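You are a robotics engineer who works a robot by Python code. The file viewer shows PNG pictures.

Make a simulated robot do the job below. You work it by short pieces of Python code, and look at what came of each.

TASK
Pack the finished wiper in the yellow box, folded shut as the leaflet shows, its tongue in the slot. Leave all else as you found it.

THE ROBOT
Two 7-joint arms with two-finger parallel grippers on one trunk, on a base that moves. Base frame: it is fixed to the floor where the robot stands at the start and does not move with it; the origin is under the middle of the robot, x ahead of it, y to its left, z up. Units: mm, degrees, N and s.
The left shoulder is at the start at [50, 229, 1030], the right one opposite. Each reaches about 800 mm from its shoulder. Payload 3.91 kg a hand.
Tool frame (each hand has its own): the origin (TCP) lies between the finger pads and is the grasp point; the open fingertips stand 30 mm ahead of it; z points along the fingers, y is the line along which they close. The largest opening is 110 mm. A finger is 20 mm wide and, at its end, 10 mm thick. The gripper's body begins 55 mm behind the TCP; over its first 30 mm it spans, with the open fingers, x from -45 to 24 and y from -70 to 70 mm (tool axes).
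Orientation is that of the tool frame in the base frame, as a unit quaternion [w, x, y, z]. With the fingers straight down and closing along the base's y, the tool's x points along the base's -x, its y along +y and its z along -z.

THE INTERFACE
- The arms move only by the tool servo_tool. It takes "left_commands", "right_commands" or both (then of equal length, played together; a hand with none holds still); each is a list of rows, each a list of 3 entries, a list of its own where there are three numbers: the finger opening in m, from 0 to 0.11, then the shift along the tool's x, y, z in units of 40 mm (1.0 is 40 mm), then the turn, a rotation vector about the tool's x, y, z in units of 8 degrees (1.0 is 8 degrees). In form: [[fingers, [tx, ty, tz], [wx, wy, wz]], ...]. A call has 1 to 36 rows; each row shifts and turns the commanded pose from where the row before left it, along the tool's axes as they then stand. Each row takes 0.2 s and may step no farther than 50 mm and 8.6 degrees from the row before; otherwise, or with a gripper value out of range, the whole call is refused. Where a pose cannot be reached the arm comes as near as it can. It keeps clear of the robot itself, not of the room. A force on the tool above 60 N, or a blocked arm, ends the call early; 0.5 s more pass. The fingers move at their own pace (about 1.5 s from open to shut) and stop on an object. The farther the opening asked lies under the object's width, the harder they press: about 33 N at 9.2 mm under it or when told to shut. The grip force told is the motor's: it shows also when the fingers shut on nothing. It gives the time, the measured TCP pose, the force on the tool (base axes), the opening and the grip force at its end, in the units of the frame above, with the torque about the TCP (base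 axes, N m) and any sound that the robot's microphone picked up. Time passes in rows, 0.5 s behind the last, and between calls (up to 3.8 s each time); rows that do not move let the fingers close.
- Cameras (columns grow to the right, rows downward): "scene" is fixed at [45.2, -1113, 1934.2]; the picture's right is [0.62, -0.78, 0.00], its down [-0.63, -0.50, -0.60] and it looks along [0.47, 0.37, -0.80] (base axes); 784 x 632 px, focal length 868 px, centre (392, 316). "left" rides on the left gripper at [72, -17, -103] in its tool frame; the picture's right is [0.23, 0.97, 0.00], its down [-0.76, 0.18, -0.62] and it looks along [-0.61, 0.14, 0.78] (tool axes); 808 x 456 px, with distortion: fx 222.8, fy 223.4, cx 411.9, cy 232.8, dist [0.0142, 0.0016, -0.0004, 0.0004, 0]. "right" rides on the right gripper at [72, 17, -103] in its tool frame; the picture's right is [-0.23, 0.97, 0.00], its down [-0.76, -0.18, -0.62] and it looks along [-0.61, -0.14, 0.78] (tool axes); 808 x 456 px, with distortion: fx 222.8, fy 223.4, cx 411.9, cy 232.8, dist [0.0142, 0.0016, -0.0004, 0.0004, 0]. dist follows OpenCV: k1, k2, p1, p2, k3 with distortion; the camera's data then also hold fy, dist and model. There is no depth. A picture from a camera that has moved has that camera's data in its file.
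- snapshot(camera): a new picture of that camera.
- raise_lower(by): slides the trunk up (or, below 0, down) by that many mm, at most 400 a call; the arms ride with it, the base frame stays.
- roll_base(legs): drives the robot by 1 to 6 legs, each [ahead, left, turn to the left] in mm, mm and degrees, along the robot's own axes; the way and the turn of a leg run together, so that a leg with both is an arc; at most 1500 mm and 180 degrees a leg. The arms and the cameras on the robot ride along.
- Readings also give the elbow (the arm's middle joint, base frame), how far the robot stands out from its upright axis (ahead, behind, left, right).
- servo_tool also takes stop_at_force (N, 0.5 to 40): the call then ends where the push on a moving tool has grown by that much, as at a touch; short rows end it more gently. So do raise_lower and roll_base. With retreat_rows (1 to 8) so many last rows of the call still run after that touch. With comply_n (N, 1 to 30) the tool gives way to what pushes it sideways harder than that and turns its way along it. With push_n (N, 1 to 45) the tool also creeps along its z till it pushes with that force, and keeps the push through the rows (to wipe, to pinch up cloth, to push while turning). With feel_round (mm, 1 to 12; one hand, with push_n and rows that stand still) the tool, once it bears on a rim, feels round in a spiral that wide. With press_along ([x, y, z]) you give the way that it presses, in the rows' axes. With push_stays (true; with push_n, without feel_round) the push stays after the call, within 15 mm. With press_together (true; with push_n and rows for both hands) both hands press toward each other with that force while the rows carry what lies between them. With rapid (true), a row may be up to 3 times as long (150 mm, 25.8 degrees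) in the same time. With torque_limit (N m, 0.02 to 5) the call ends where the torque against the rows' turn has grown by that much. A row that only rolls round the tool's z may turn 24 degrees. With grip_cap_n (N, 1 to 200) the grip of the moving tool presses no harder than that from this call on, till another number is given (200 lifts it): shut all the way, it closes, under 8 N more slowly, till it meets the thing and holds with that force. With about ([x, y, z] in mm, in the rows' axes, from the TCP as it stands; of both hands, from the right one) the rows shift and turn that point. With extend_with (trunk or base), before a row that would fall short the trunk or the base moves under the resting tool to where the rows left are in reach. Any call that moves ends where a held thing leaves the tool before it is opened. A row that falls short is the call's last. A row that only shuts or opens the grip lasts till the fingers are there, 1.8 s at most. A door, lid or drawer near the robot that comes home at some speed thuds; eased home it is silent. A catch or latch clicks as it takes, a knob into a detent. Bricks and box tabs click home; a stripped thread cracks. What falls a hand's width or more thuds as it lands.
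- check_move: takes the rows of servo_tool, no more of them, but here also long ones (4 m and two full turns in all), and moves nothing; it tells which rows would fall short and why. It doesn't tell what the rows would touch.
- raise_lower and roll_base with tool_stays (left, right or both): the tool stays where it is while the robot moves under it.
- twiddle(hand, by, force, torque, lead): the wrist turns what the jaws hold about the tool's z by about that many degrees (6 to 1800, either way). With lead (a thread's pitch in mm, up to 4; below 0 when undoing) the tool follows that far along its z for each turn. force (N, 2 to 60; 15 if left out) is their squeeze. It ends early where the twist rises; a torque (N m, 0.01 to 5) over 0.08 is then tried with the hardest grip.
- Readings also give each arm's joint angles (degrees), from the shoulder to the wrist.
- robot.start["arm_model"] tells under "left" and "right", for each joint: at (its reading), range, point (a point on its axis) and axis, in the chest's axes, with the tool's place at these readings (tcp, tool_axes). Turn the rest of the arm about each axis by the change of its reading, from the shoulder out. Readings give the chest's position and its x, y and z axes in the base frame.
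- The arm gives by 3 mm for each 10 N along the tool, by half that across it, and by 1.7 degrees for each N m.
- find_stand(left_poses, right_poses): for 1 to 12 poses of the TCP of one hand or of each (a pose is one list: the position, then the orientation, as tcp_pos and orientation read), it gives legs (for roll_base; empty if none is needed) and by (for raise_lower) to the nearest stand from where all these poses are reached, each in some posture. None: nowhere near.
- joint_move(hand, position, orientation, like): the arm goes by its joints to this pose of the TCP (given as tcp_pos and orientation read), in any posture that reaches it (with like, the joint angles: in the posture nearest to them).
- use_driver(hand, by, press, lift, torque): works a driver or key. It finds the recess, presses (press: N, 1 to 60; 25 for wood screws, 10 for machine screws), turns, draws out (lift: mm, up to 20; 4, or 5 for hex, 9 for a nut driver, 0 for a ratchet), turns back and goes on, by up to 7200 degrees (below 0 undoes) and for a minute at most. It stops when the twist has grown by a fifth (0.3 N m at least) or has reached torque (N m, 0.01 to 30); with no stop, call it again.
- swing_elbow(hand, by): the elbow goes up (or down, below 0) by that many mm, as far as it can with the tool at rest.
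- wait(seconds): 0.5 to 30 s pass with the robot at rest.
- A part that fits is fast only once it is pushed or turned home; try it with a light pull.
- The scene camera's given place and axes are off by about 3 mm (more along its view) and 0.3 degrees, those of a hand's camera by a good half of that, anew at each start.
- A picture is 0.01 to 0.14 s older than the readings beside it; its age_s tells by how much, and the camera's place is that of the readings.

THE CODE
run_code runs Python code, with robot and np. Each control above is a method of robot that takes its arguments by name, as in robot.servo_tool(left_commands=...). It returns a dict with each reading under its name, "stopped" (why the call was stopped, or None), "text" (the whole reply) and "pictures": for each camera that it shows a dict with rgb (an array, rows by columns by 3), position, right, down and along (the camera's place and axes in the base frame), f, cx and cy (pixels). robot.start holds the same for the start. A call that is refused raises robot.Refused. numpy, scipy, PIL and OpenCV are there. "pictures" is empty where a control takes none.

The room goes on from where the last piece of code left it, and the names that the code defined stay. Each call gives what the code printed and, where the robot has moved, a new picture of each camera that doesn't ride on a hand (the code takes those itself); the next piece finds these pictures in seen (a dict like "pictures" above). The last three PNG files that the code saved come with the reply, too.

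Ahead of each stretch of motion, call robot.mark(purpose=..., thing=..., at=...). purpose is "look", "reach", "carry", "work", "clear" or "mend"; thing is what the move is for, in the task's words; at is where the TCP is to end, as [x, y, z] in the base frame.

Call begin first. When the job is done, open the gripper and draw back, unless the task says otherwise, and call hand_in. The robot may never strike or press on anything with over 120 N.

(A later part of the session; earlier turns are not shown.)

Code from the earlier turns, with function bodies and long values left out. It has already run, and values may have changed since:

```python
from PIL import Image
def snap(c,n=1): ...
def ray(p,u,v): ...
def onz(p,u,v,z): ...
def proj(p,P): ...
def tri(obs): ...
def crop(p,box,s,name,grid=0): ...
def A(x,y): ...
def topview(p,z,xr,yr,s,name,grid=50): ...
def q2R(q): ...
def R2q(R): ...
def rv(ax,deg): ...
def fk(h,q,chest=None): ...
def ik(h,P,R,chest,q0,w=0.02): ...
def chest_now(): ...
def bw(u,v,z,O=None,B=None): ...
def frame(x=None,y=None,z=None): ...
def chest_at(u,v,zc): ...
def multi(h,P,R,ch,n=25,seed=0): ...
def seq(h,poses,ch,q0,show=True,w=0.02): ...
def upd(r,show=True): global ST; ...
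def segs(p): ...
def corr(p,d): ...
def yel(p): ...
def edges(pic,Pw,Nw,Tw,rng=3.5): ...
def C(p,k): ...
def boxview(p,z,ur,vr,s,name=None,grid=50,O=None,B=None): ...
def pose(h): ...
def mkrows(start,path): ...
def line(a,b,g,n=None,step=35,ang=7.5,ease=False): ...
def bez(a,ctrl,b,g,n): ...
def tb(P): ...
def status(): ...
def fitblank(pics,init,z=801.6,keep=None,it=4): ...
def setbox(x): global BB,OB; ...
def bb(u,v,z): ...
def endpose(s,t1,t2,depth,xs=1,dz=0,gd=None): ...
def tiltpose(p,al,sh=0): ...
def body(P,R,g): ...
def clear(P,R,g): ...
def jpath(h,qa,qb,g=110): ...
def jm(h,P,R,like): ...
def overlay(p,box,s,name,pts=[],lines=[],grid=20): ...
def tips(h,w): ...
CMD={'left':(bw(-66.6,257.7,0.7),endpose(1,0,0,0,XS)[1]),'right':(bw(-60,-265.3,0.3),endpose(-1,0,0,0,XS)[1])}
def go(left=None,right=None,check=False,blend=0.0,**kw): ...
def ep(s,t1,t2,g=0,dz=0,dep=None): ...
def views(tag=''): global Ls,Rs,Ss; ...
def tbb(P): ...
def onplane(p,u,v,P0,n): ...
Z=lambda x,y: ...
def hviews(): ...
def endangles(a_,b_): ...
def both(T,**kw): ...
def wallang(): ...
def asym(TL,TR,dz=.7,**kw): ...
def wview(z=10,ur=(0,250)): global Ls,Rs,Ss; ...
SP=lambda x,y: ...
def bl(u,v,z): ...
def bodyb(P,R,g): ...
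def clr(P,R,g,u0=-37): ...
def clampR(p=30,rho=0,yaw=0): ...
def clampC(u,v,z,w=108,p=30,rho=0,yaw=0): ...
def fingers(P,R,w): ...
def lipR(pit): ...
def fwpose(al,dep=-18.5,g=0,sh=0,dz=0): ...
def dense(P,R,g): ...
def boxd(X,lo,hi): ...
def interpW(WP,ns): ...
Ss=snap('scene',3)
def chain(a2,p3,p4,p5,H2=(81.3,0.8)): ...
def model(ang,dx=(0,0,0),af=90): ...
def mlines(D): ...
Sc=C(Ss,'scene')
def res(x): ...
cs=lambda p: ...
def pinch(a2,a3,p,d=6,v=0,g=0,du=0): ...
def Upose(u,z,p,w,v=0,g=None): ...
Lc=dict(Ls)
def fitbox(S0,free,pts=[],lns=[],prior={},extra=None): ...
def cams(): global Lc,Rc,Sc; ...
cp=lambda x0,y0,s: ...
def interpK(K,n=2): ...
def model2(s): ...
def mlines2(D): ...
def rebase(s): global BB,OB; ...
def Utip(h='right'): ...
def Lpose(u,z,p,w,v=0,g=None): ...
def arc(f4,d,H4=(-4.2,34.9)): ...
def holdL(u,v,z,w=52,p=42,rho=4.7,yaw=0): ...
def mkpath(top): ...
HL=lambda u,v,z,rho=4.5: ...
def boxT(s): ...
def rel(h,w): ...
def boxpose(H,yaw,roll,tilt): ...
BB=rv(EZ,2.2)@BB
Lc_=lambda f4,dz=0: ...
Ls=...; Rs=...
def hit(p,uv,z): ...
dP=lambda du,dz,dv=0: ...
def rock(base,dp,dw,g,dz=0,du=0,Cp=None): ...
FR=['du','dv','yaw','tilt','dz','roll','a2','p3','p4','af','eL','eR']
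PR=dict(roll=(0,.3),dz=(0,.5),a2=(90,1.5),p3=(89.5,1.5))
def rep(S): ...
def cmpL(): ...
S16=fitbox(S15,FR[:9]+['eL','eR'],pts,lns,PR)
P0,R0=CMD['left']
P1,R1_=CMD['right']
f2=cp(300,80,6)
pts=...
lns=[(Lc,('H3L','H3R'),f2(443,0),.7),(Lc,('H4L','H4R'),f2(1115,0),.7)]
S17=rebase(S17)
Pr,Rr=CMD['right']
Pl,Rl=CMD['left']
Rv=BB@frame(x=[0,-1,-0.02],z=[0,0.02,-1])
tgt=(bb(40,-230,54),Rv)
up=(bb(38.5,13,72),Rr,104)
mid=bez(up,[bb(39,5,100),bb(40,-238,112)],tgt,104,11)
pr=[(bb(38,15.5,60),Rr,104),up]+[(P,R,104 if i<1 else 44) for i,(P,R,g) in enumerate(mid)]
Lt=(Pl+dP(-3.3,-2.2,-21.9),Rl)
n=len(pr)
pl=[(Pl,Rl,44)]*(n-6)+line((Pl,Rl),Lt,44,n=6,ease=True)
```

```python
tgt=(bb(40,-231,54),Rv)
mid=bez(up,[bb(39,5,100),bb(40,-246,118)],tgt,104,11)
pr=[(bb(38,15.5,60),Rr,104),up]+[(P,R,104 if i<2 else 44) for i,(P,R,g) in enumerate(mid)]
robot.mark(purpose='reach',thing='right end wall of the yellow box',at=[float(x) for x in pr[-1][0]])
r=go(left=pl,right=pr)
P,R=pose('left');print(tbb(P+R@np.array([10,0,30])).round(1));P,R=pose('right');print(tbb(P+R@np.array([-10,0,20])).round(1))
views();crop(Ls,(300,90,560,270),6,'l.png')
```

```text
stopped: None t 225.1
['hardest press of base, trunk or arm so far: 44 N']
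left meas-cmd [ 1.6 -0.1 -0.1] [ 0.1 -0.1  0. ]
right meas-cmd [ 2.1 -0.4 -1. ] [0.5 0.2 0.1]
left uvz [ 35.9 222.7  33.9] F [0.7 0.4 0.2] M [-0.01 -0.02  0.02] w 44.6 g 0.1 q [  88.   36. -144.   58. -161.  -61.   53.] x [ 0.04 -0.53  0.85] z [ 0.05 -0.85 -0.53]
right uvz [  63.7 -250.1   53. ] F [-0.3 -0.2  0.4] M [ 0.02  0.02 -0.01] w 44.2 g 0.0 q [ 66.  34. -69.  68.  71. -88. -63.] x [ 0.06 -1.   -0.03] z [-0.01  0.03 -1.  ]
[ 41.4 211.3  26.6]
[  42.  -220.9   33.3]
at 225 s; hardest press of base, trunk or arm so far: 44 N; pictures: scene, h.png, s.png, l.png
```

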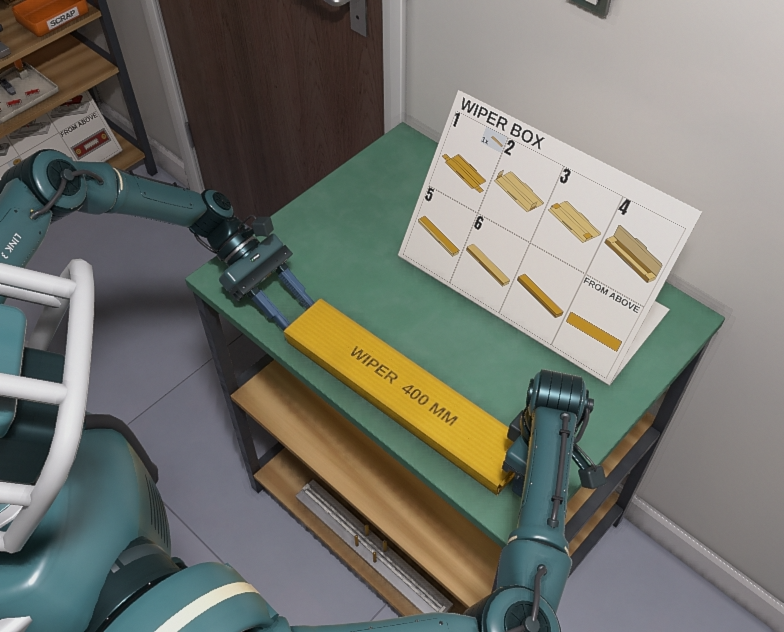

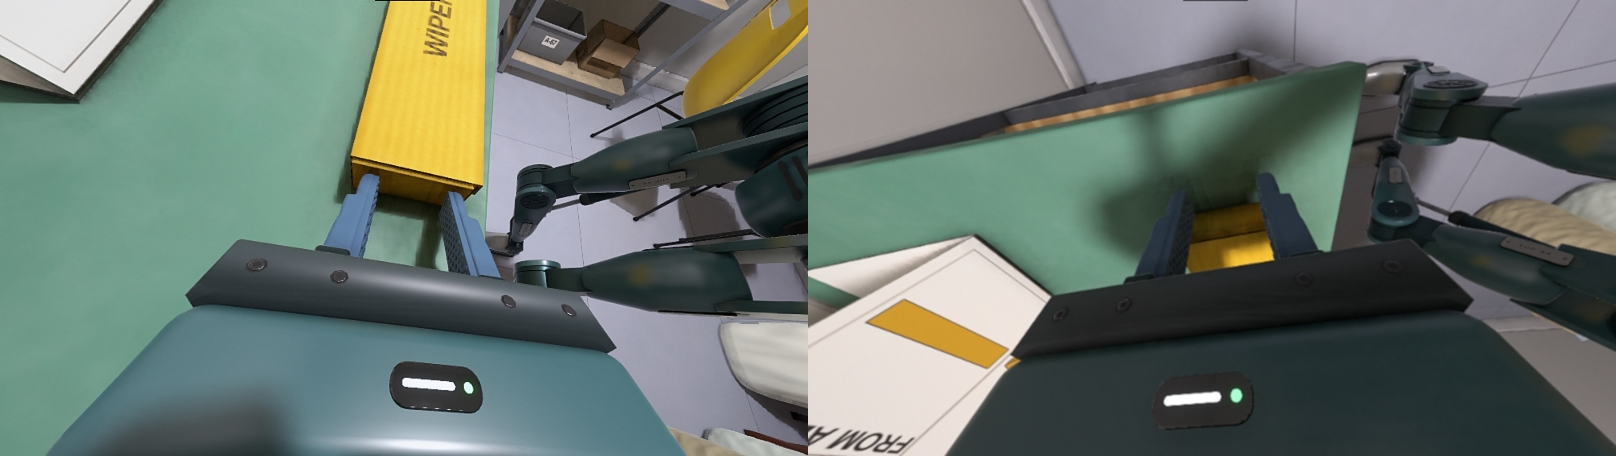

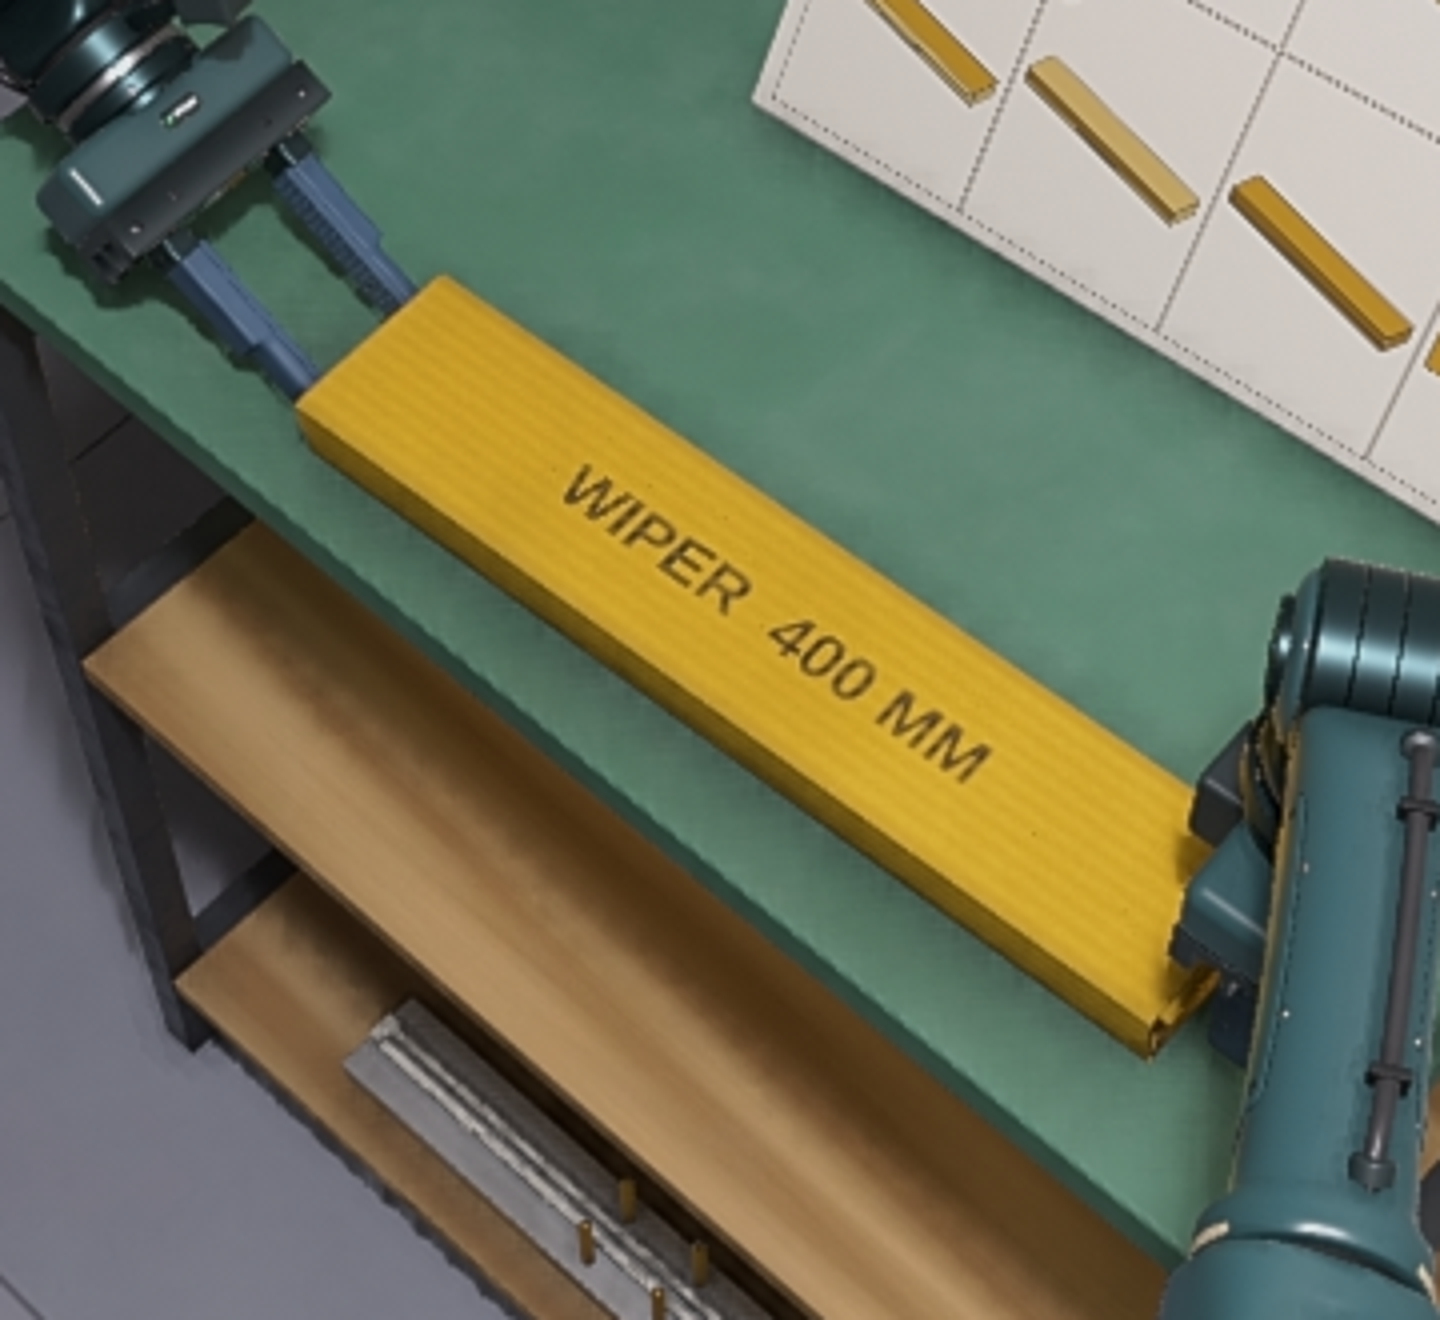

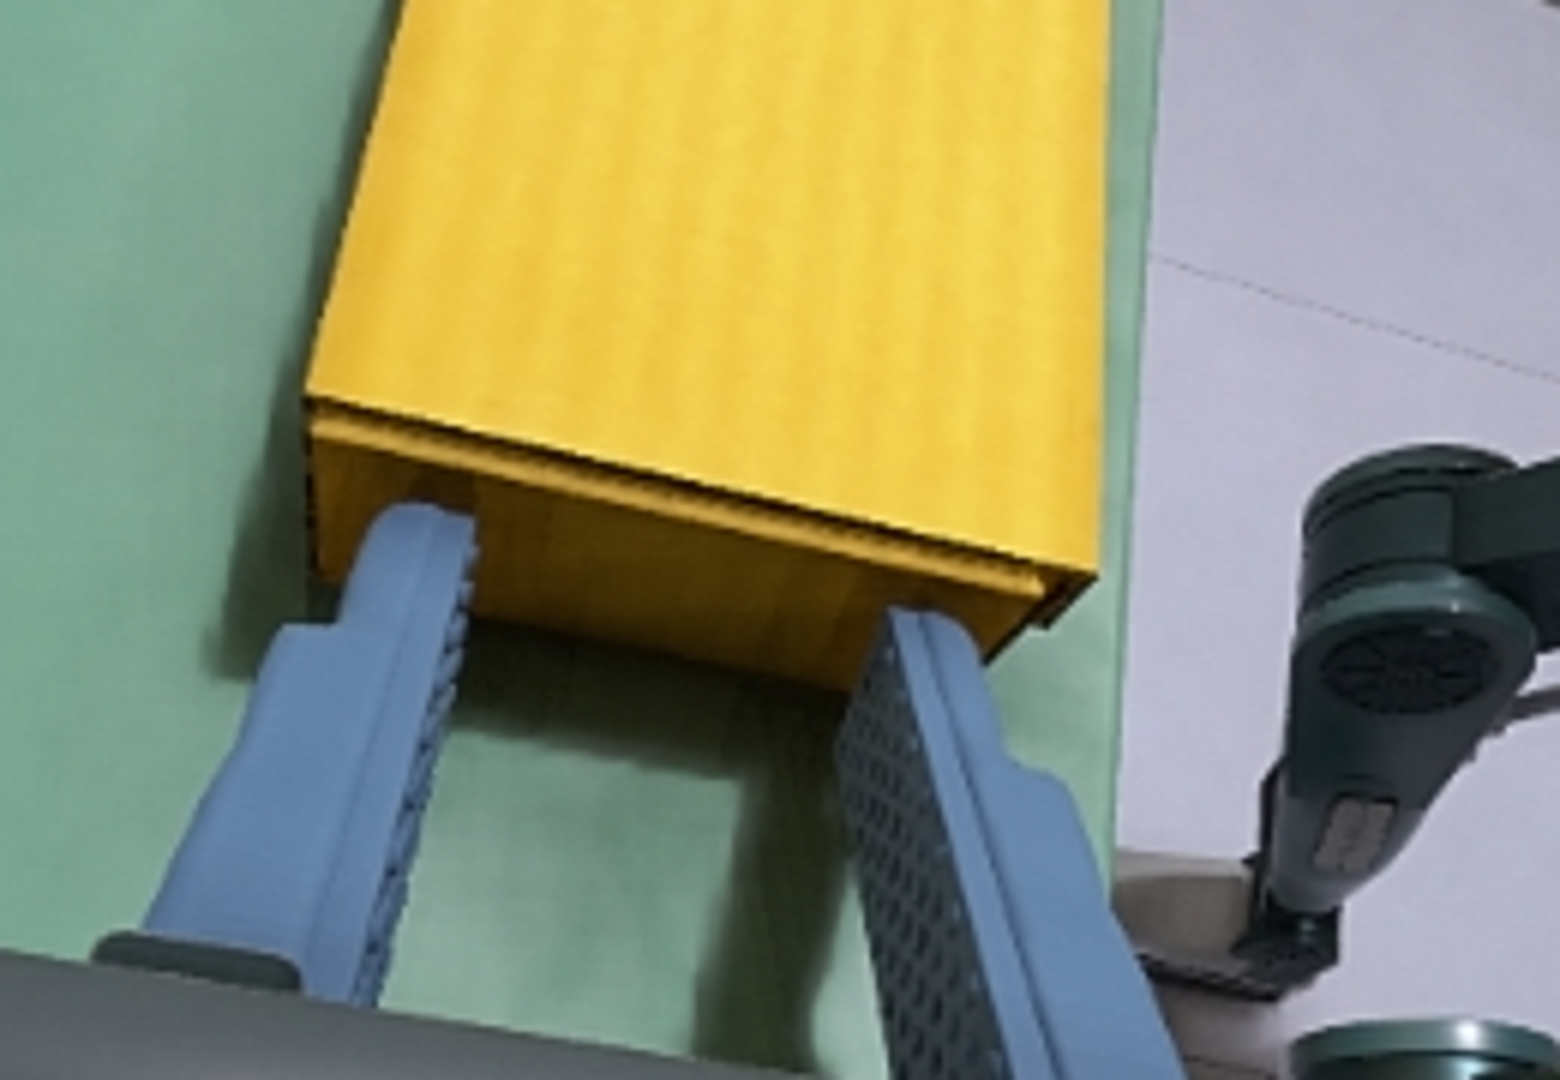

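```python
P0,R0=CMD['right'];Rprev=Rs
pr=[(P0+dP(-min(k,8)/4,0,k),R0,44) for k in(4,8,10,12,13.5,15,16,16,16)]
robot.mark(purpose='work',thing='right end wall of the yellow box',at=[float(x) for x in pr[-1][0]])
r=go(right=pr,stop_at_force=9)
P,R=pose('left');print(tbb(P+R@np.array([10,0,30])).round(1));P,R=pose('right');print(tbb(P+R@np.array([-10,0,20])).round(1))
views();crop(Ls,(300,90,560,270),6,'l.png')
im=Image.new('RGB',(1680,840))
for i,p in enumerate((Rprev,Rs)): im.paste(Image.fromarray(p['rgb']).crop((360,165,480,285)).resize((840,840),Image.BICUBIC),(840*i,0))
im.save('c.png')
```

```text
stopped: None t 227.0
['hardest press of base, trunk or arm so far: 44 N']
right meas-cmd [ 0.6 -1.7 -1.5] [ 0.1  0.2 -0. ]
left uvz [ 35.  223.5  33. ] F [ 0.   2.9 -0.6] M [ 0.04  0.   -0.05] w 44.6 g 0.2 q [  88.   36. -144.   58. -161.  -61.   53.] x [ 0.04 -0.53  0.85] z [ 0.04 -0.85 -0.53]
right uvz [  59.3 -235.5   52.5] F [ 0.3 -3.8  0.8] M [-0.05 -0.01 -0.04] w 44.2 g 0.0 q [ 65.  33. -70.  70.  70. -88. -60.] x [ 0.06 -1.   -0.02] z [-0.    0.02 -1.  ]
[ 40.4 212.2  25.7]
[  38.4 -206.3   32.7]
at 227 s; hardest press of base, trunk or arm so far: 44 N; pictures: scene, s.png, l.png, c.png
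```

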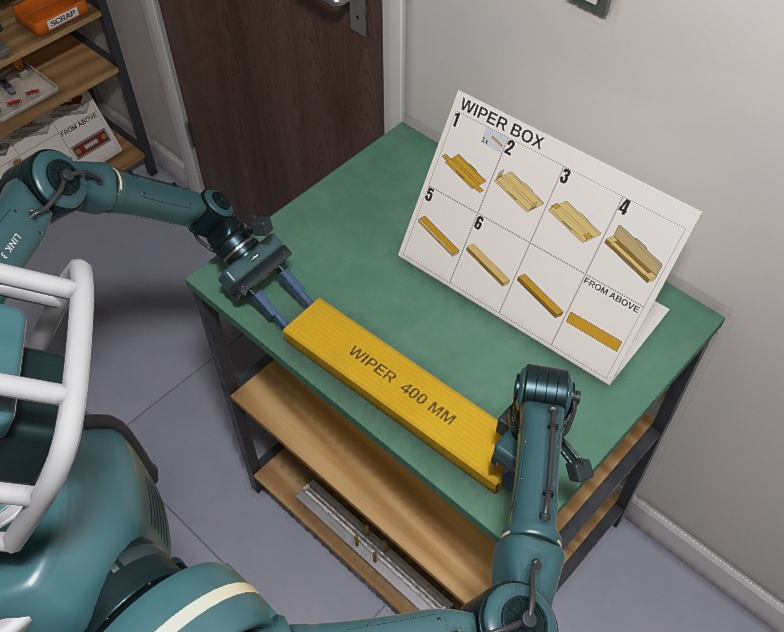

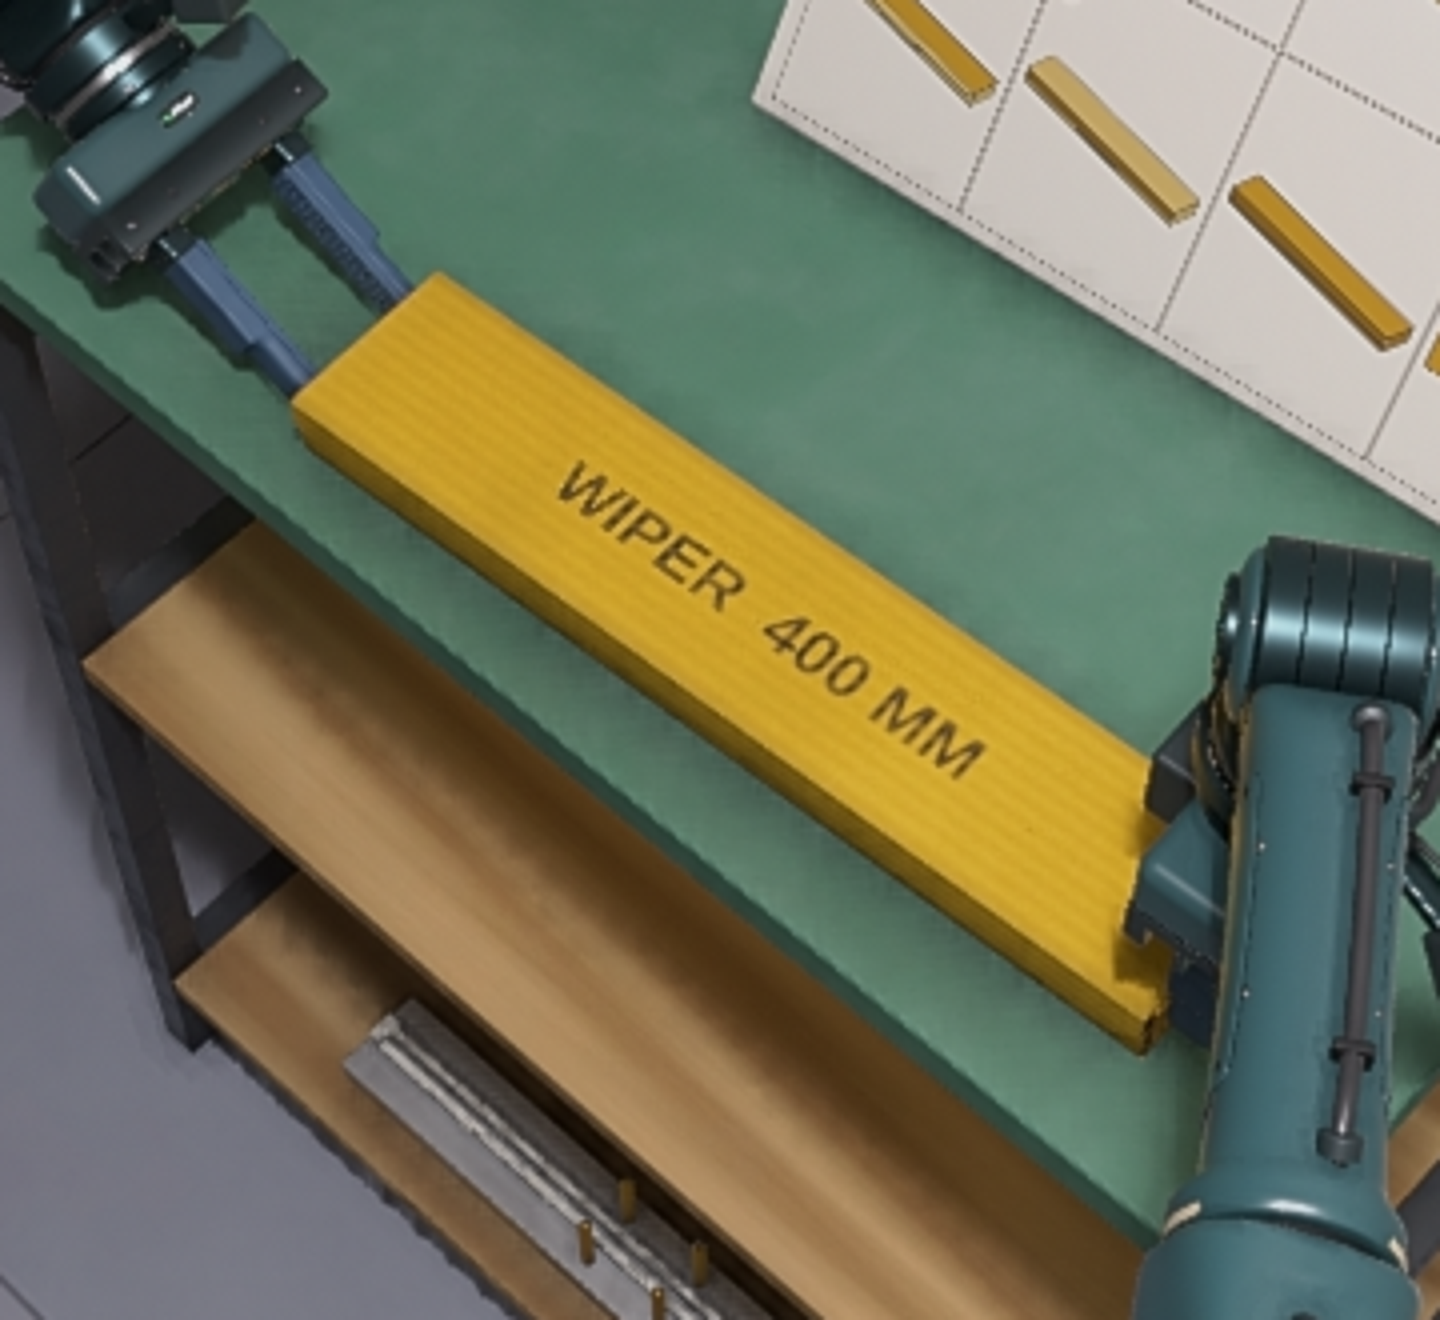

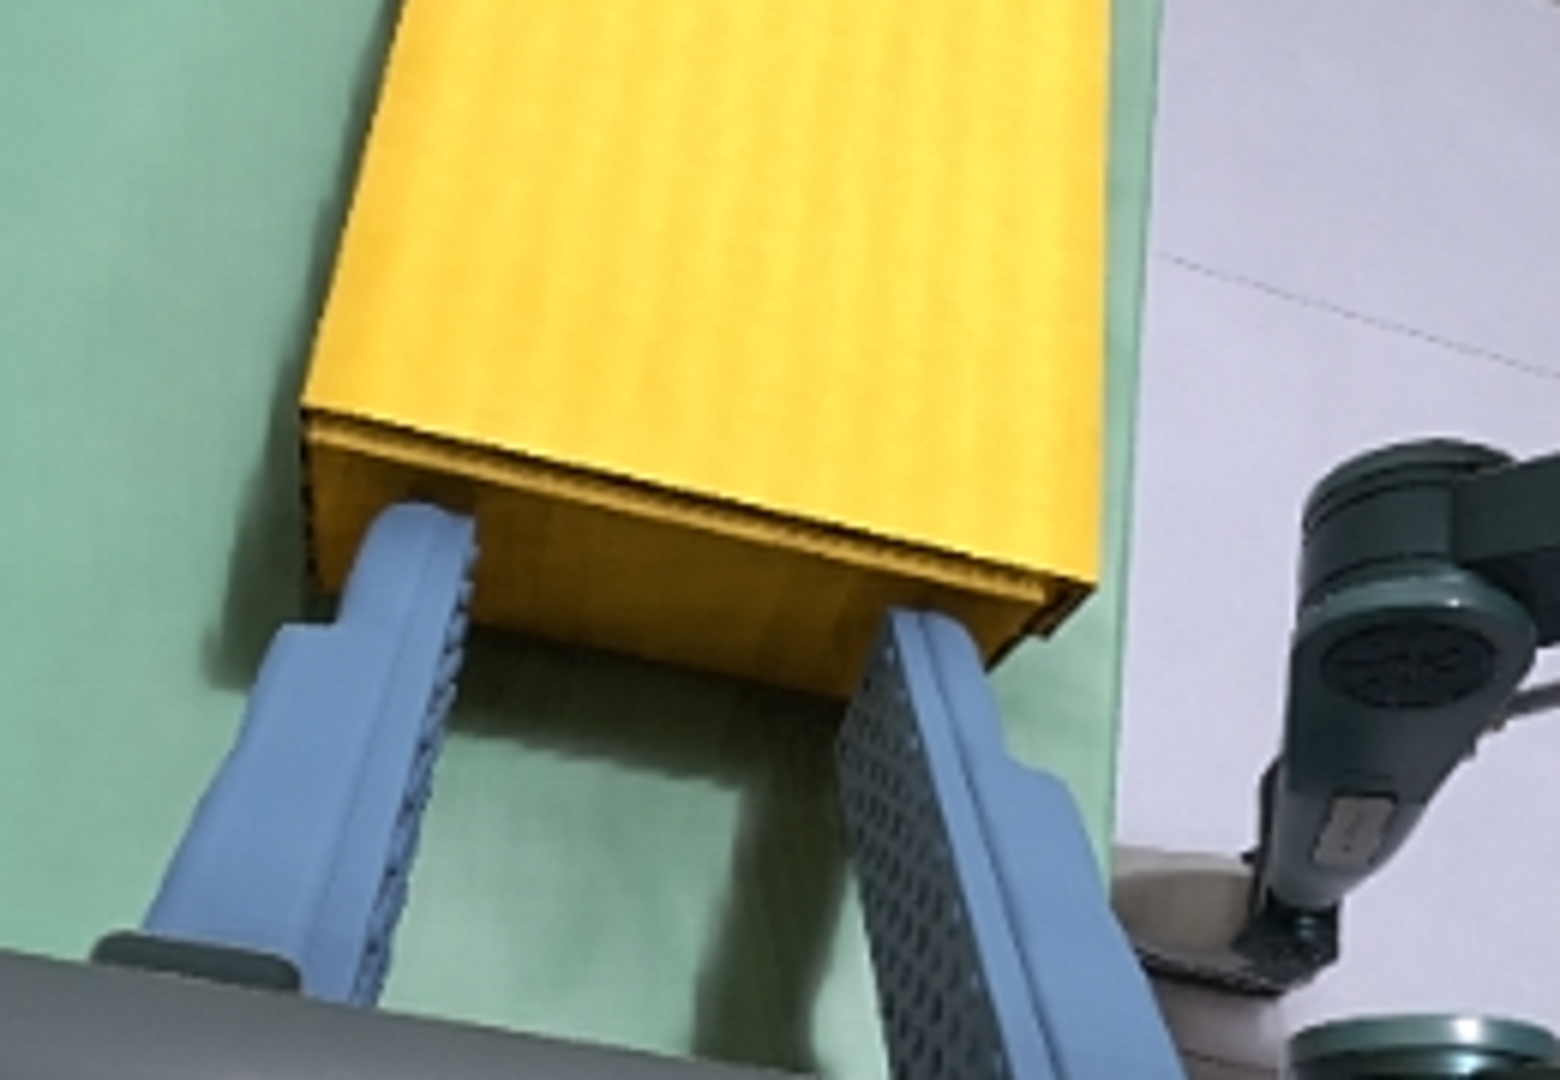

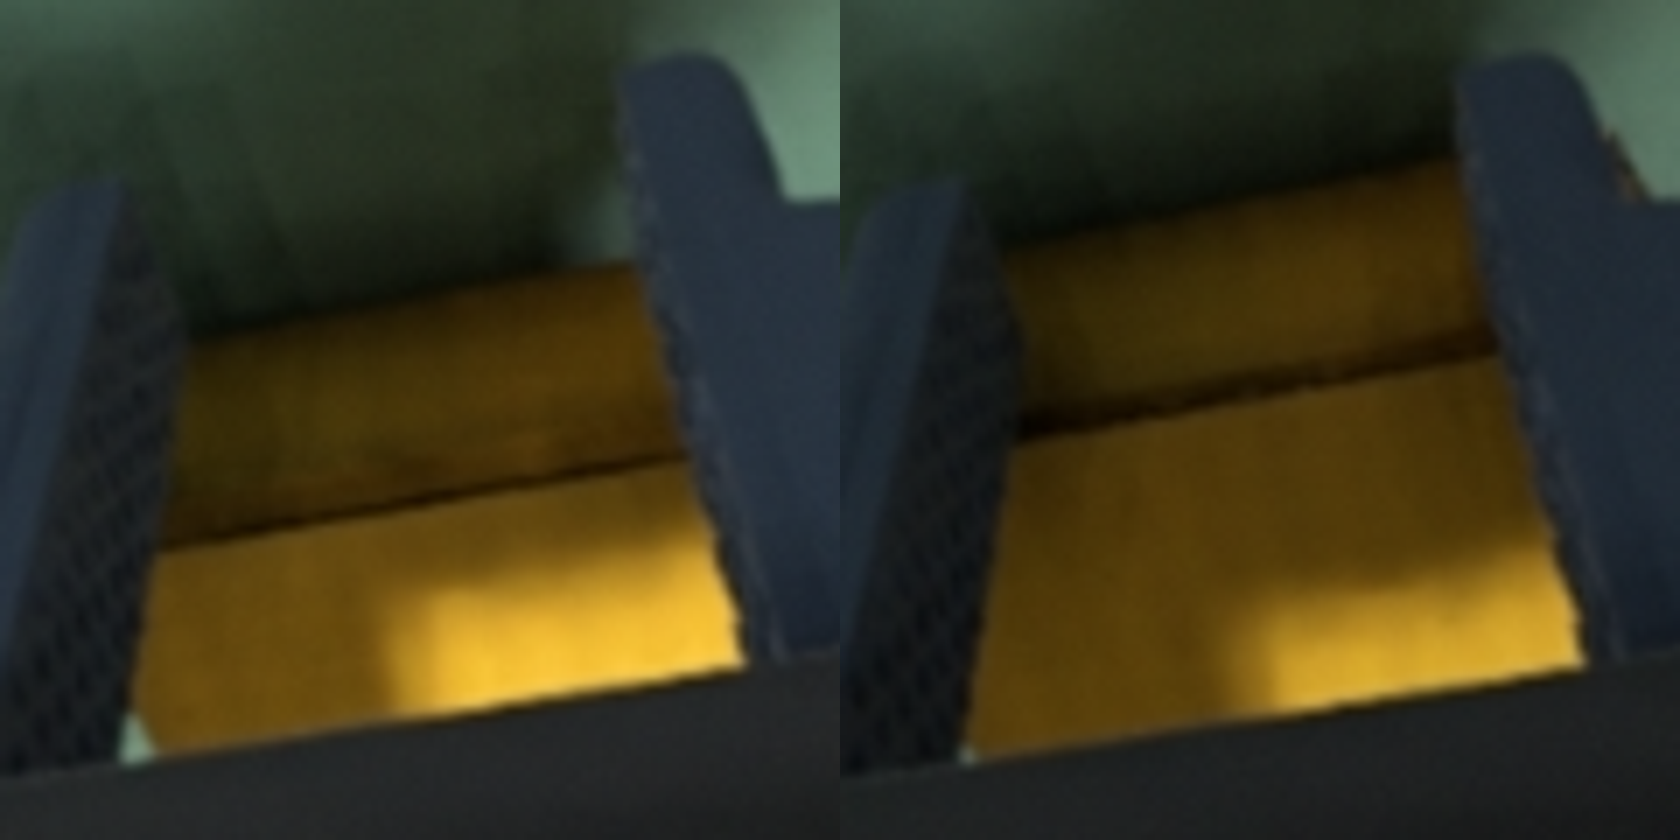

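```python
Pr,Rr=CMD['right'];Pl,Rl=CMD['left']
tr=(Pr+dP(-25,120,-70),Rr);tl=(Pl+dP(0,70,75),Rl)
pr=bez((Pr,Rr),[Pr+dP(0,0,-35),Pr+dP(-8,50,-62)],tr,110,8);pl=bez((Pl,Rl),[Pl+dP(0,5,35),Pl+dP(0,35,60)],tl,110,8)
pr=[(P,R,44 if i<3 else 110) for i,(P,R,g) in enumerate(pr)];pl=[(P,R,44 if i<3 else 110) for i,(P,R,g) in enumerate(pl)]
c=go(left=pl,right=pr,check=True)
if 'every row is in reach' in c['text']:
    robot.mark(purpose='clear',thing='yellow box',at=[float(x) for x in pr[-1][0]])
    r=go(left=pl,right=pr)
    views();crop(Ss,(270,285,550,510),6,'s.png')
```

```text
left hand would fall short: row 6, 7 (row 6: joint 3, 5 at its end (1 is at the shoulder); short by 16.0 mm and 0.0 degrees; another posture of the arm reaches the last pose; with extend_with the robot looks for a place from which the rows are in reach)
at 227 s; hardest press of base, trunk or arm so far: 44 N; pictures: scene
```

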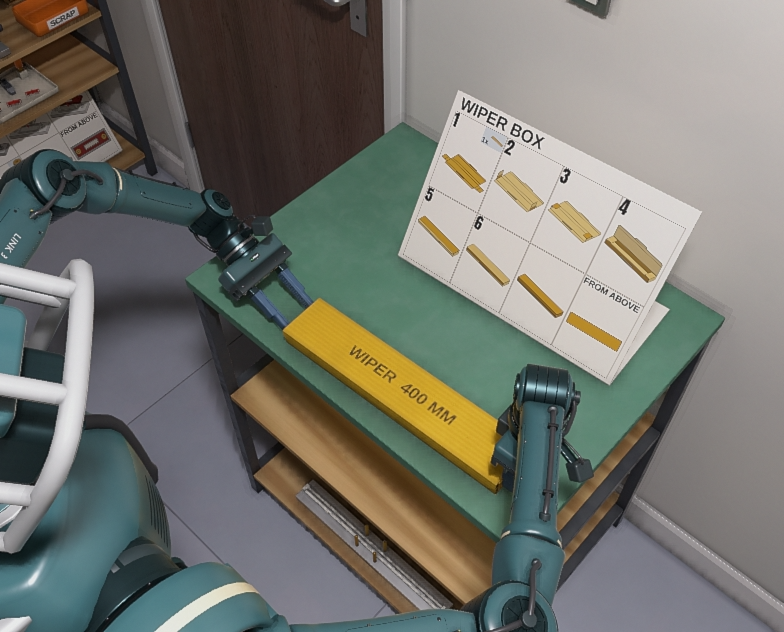

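```python
for dv,dz,p_,yw in((80,55,24,12),(80,45,22,8),(75,35,22,15),(70,20,26,10)):
    tl=(Pl+dP(0,dz,dv),clampR(p_,0,yw))
    pl=bez((Pl,Rl),[Pl+dP(0,4,35),Pl+dP(0,dz*.5,dv*.8)],tl,110,8)
    pl=[(P,R,44 if i<3 else 110) for i,(P,R,g) in enumerate(pl)]
    print(dv,dz,p_,yw,end=': ');c=go(left=pl,right=pr,check=True)
    if 'every row is in reach' in c['text']: break
for P,R,g in pl: print(tbb(P).round(0),[tbb(P+R@np.array(x)).round(0) for x in((10,-27,30),(10,27,30),(-45,0,-55),(-45,0,-85))])
```

```text
80 55 24 12: every row is in reach
[ 40. 250.  35.] [array([ 68., 220.,  28.]), array([ 14., 218.,  29.]), array([ 38., 320.,  25.]), array([ 37., 346.,  40.])]
[ 40. 261.  38.] [array([ 68., 232.,  32.]), array([ 14., 229.,  32.]), array([ 36., 331.,  26.]), array([ 35., 357.,  41.])]
[ 40. 275.  44.] [array([ 69., 246.,  38.]), array([ 15., 242.,  38.]), array([ 34., 344.,  31.]), array([ 32., 371.,  45.])]
[ 40. 289.  52.] [array([ 70., 260.,  47.]), array([ 16., 255.,  47.]), array([ 32., 358.,  38.]), array([ 30., 384.,  52.])]
[ 40. 301.  62.] [array([ 71., 274.,  58.]), array([ 17., 267.,  58.]), array([ 31., 370.,  47.]), array([ 27., 396.,  61.])]
[ 40. 311.  73.] [array([ 71., 284.,  69.]), array([ 18., 276.,  69.]), array([ 29., 379.,  57.]), array([ 25., 406.,  70.])]
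[ 40. 318.  82.] [array([ 72., 292.,  79.]), array([ 19., 282.,  79.]), array([ 27., 386.,  65.]), array([ 22., 413.,  78.])]
[ 40. 322.  89.] [array([ 73., 297.,  86.]), array([ 20., 286.,  86.]), array([ 26., 389.,  70.]), array([ 20., 416.,  82.])]
at 227 s; hardest press of base, trunk or arm so far: 44 N; pictures: scene
```

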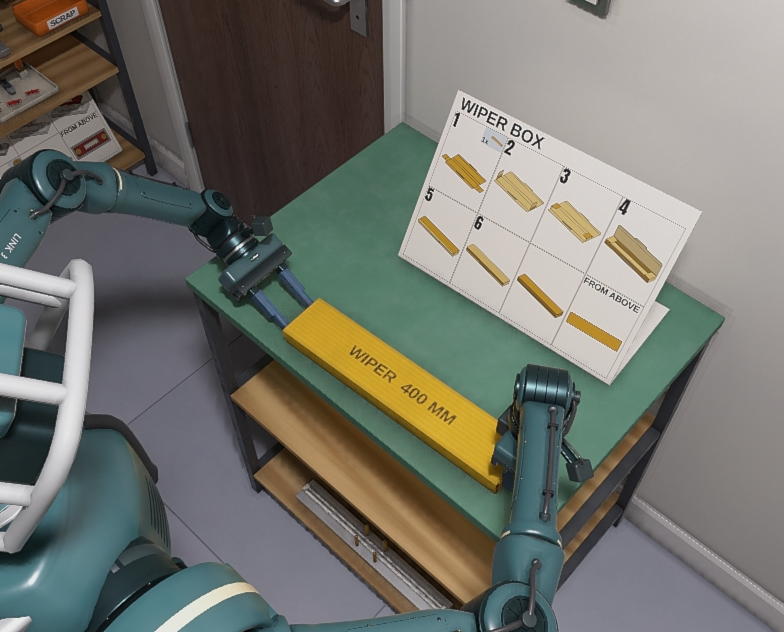

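```python
robot.mark(purpose='clear',thing='yellow box',at=[float(x) for x in pr[-1][0]])
r=go(left=pl,right=pr)
views();crop(Ss,(270,285,550,510),6,'s.png');crop(Rs,(300,130,560,290),5,'r.png')
```

```text
stopped: None t 229.1
['hardest press of base, trunk or arm so far: 44 N']
left meas-cmd [ 0.3 -0.8  0.1] [ 0.3 -0.1  0. ]
right meas-cmd [ 0.9  0.5 -2. ] [ 0.3 -0.3 -0. ]
left uvz [ 30.  301.9  89.1] F [ 0.3 -0.2 -0.1] M [ 0.02 -0.01 -0.02] w 109.8 g 0.1 q [  94.   50. -144.   65. -158.  -62.   53.] x [ 0.1  -0.4   0.91] z [ 0.24 -0.88 -0.41]
right uvz [  38.7 -304.7  172. ] F [-0.8  0.8 -1.1] M [0.02 0.01 0.03] w 109.8 g 0.1 q [  74.   46.  -65.   80.   78. -100.  -63.] x [ 0.06 -1.   -0.03] z [ 0.    0.03 -1.  ]
at 229 s; hardest press of base, trunk or arm so far: 44 N; pictures: scene, h.png, s.png, r.png
```

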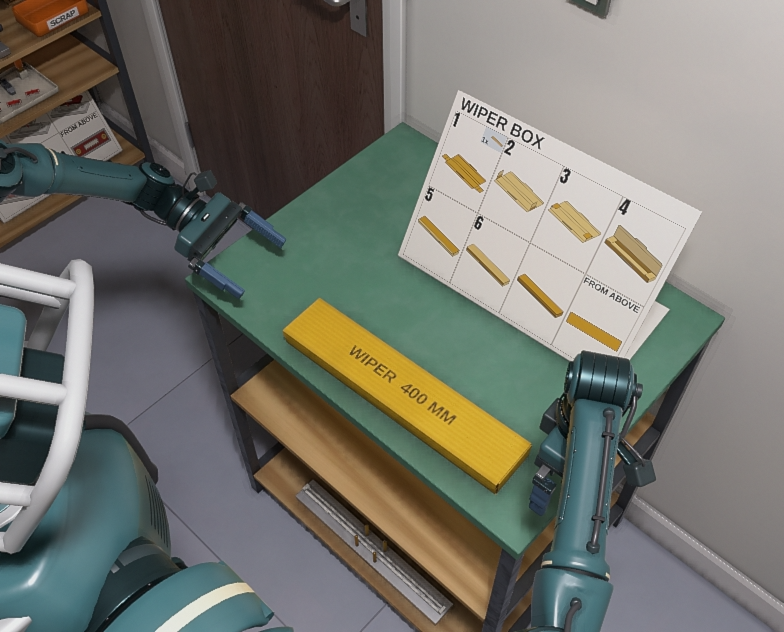

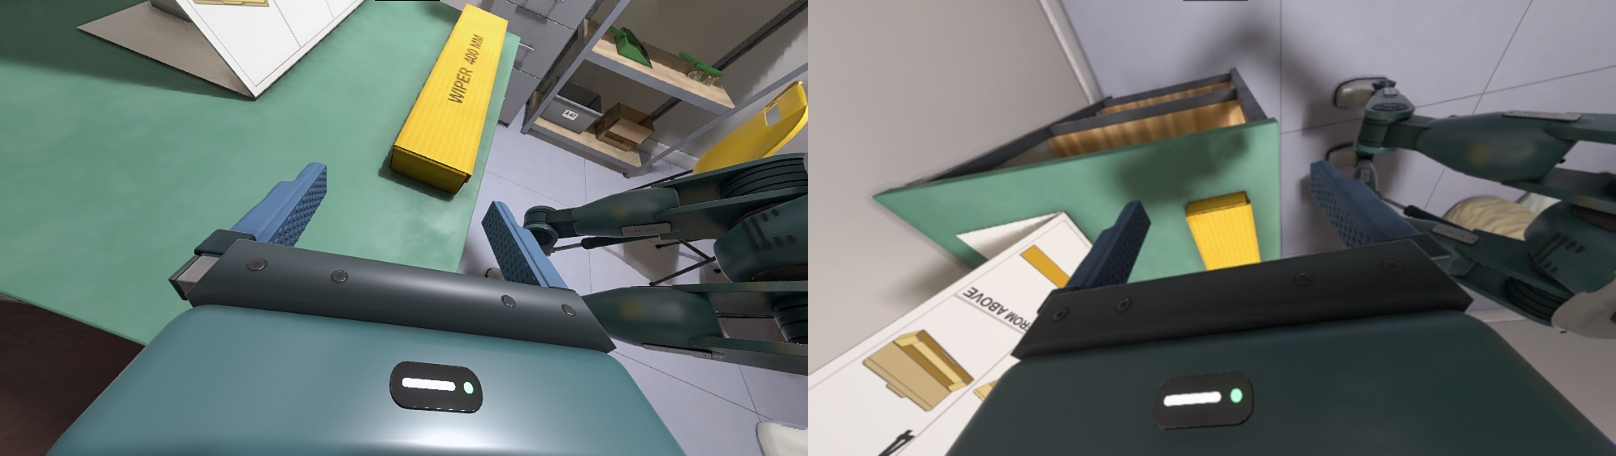

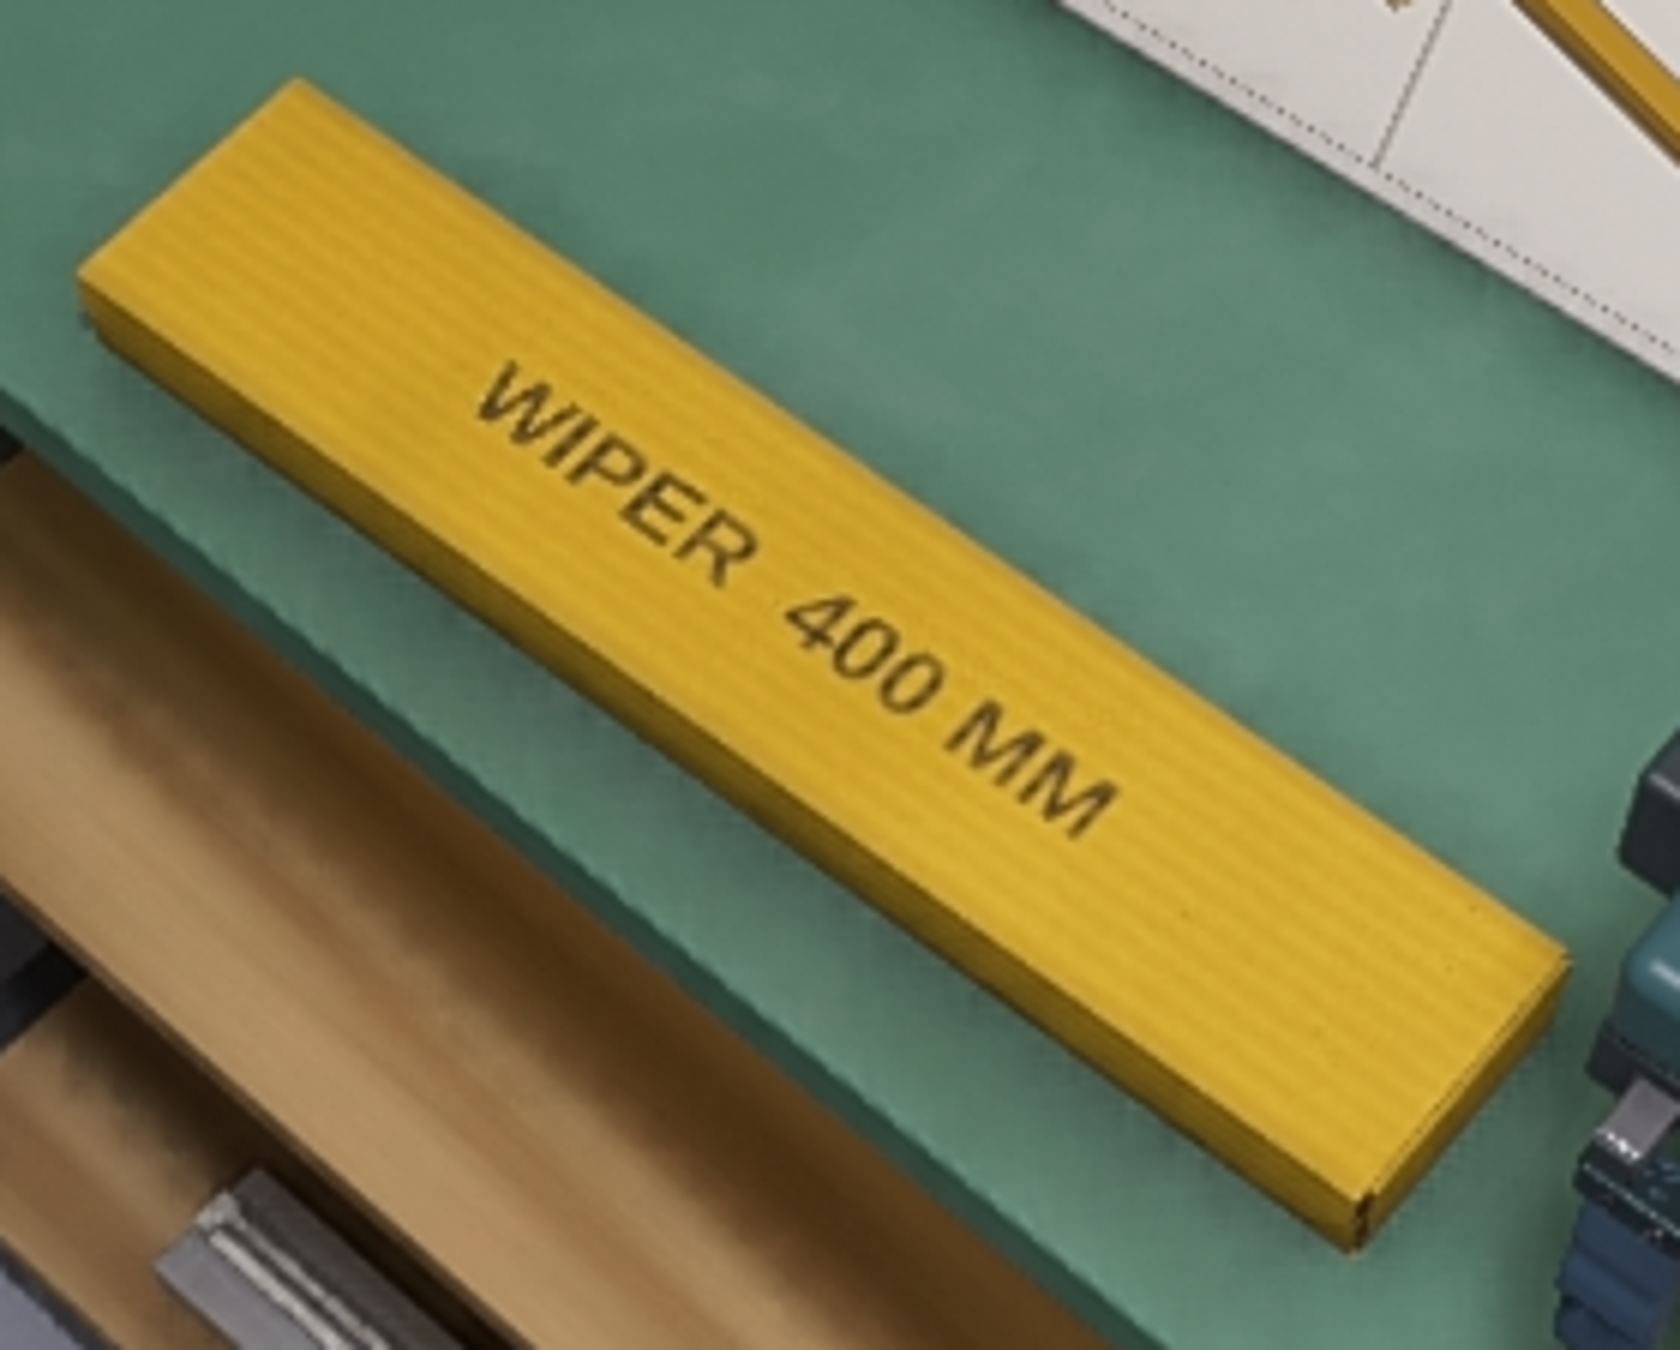

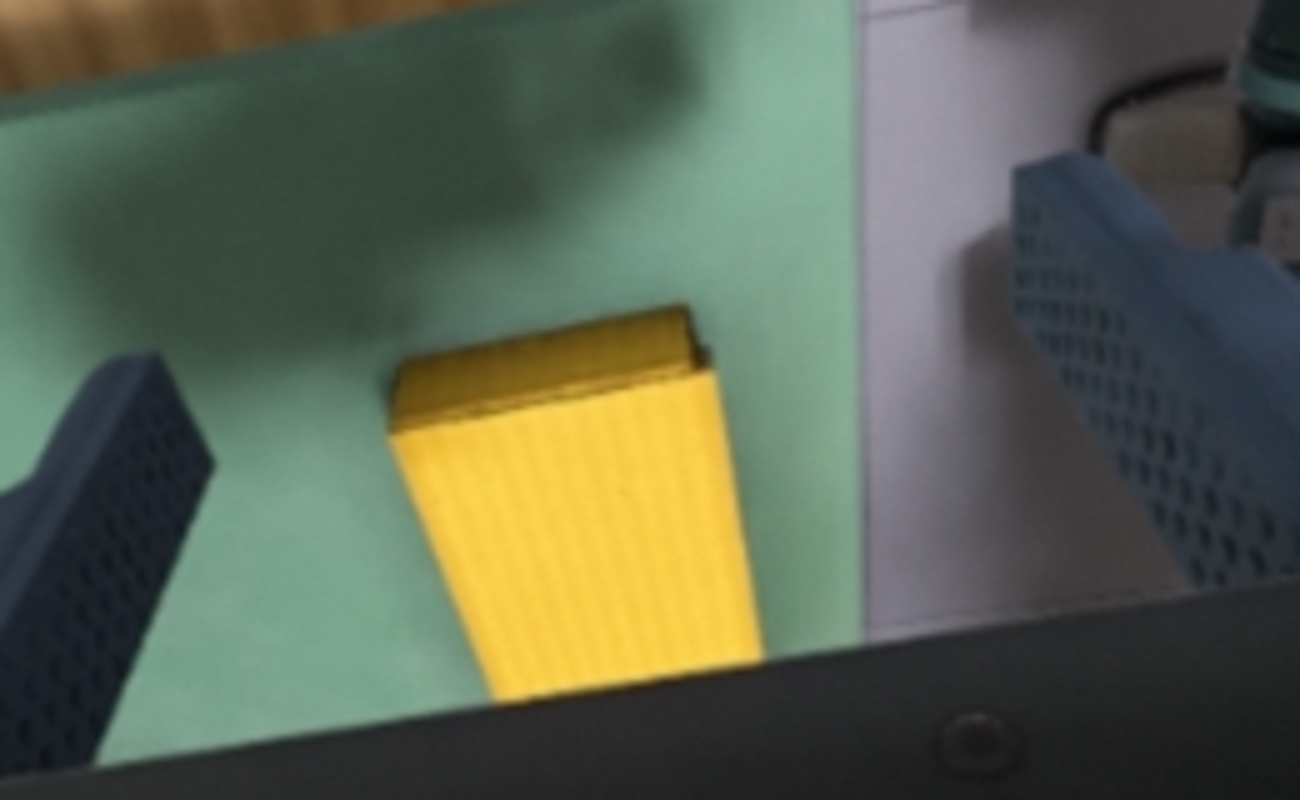

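```python
S_a=Ss
r=robot.wait(seconds=4);print([l for l in r['text'].split('\n') if 'heard' in l])
views()
a=robot.start['pictures']['scene']['rgb']
im=Image.new('RGB',(1568,632));im.paste(Image.fromarray(a),(0,0));im.paste(Image.fromarray(Ss['rgb'].astype(np.uint8)),(784,0));im.save('c.png')
d=np.abs(S_a['rgb'].astype(float)-Ss['rgb'].astype(float))[290:500,275:535].max(2);print('change on the box',d.mean().round(1),np.percentile(d,99.9).round(1))
crop(Ls,(370,110,510,215),9,'l.png')
```

```text
[]
change on the box 0.9 3.0
at 233 s; hardest press of base, trunk or arm so far: 44 N; pictures: scene, s.png, c.png, l.png
```

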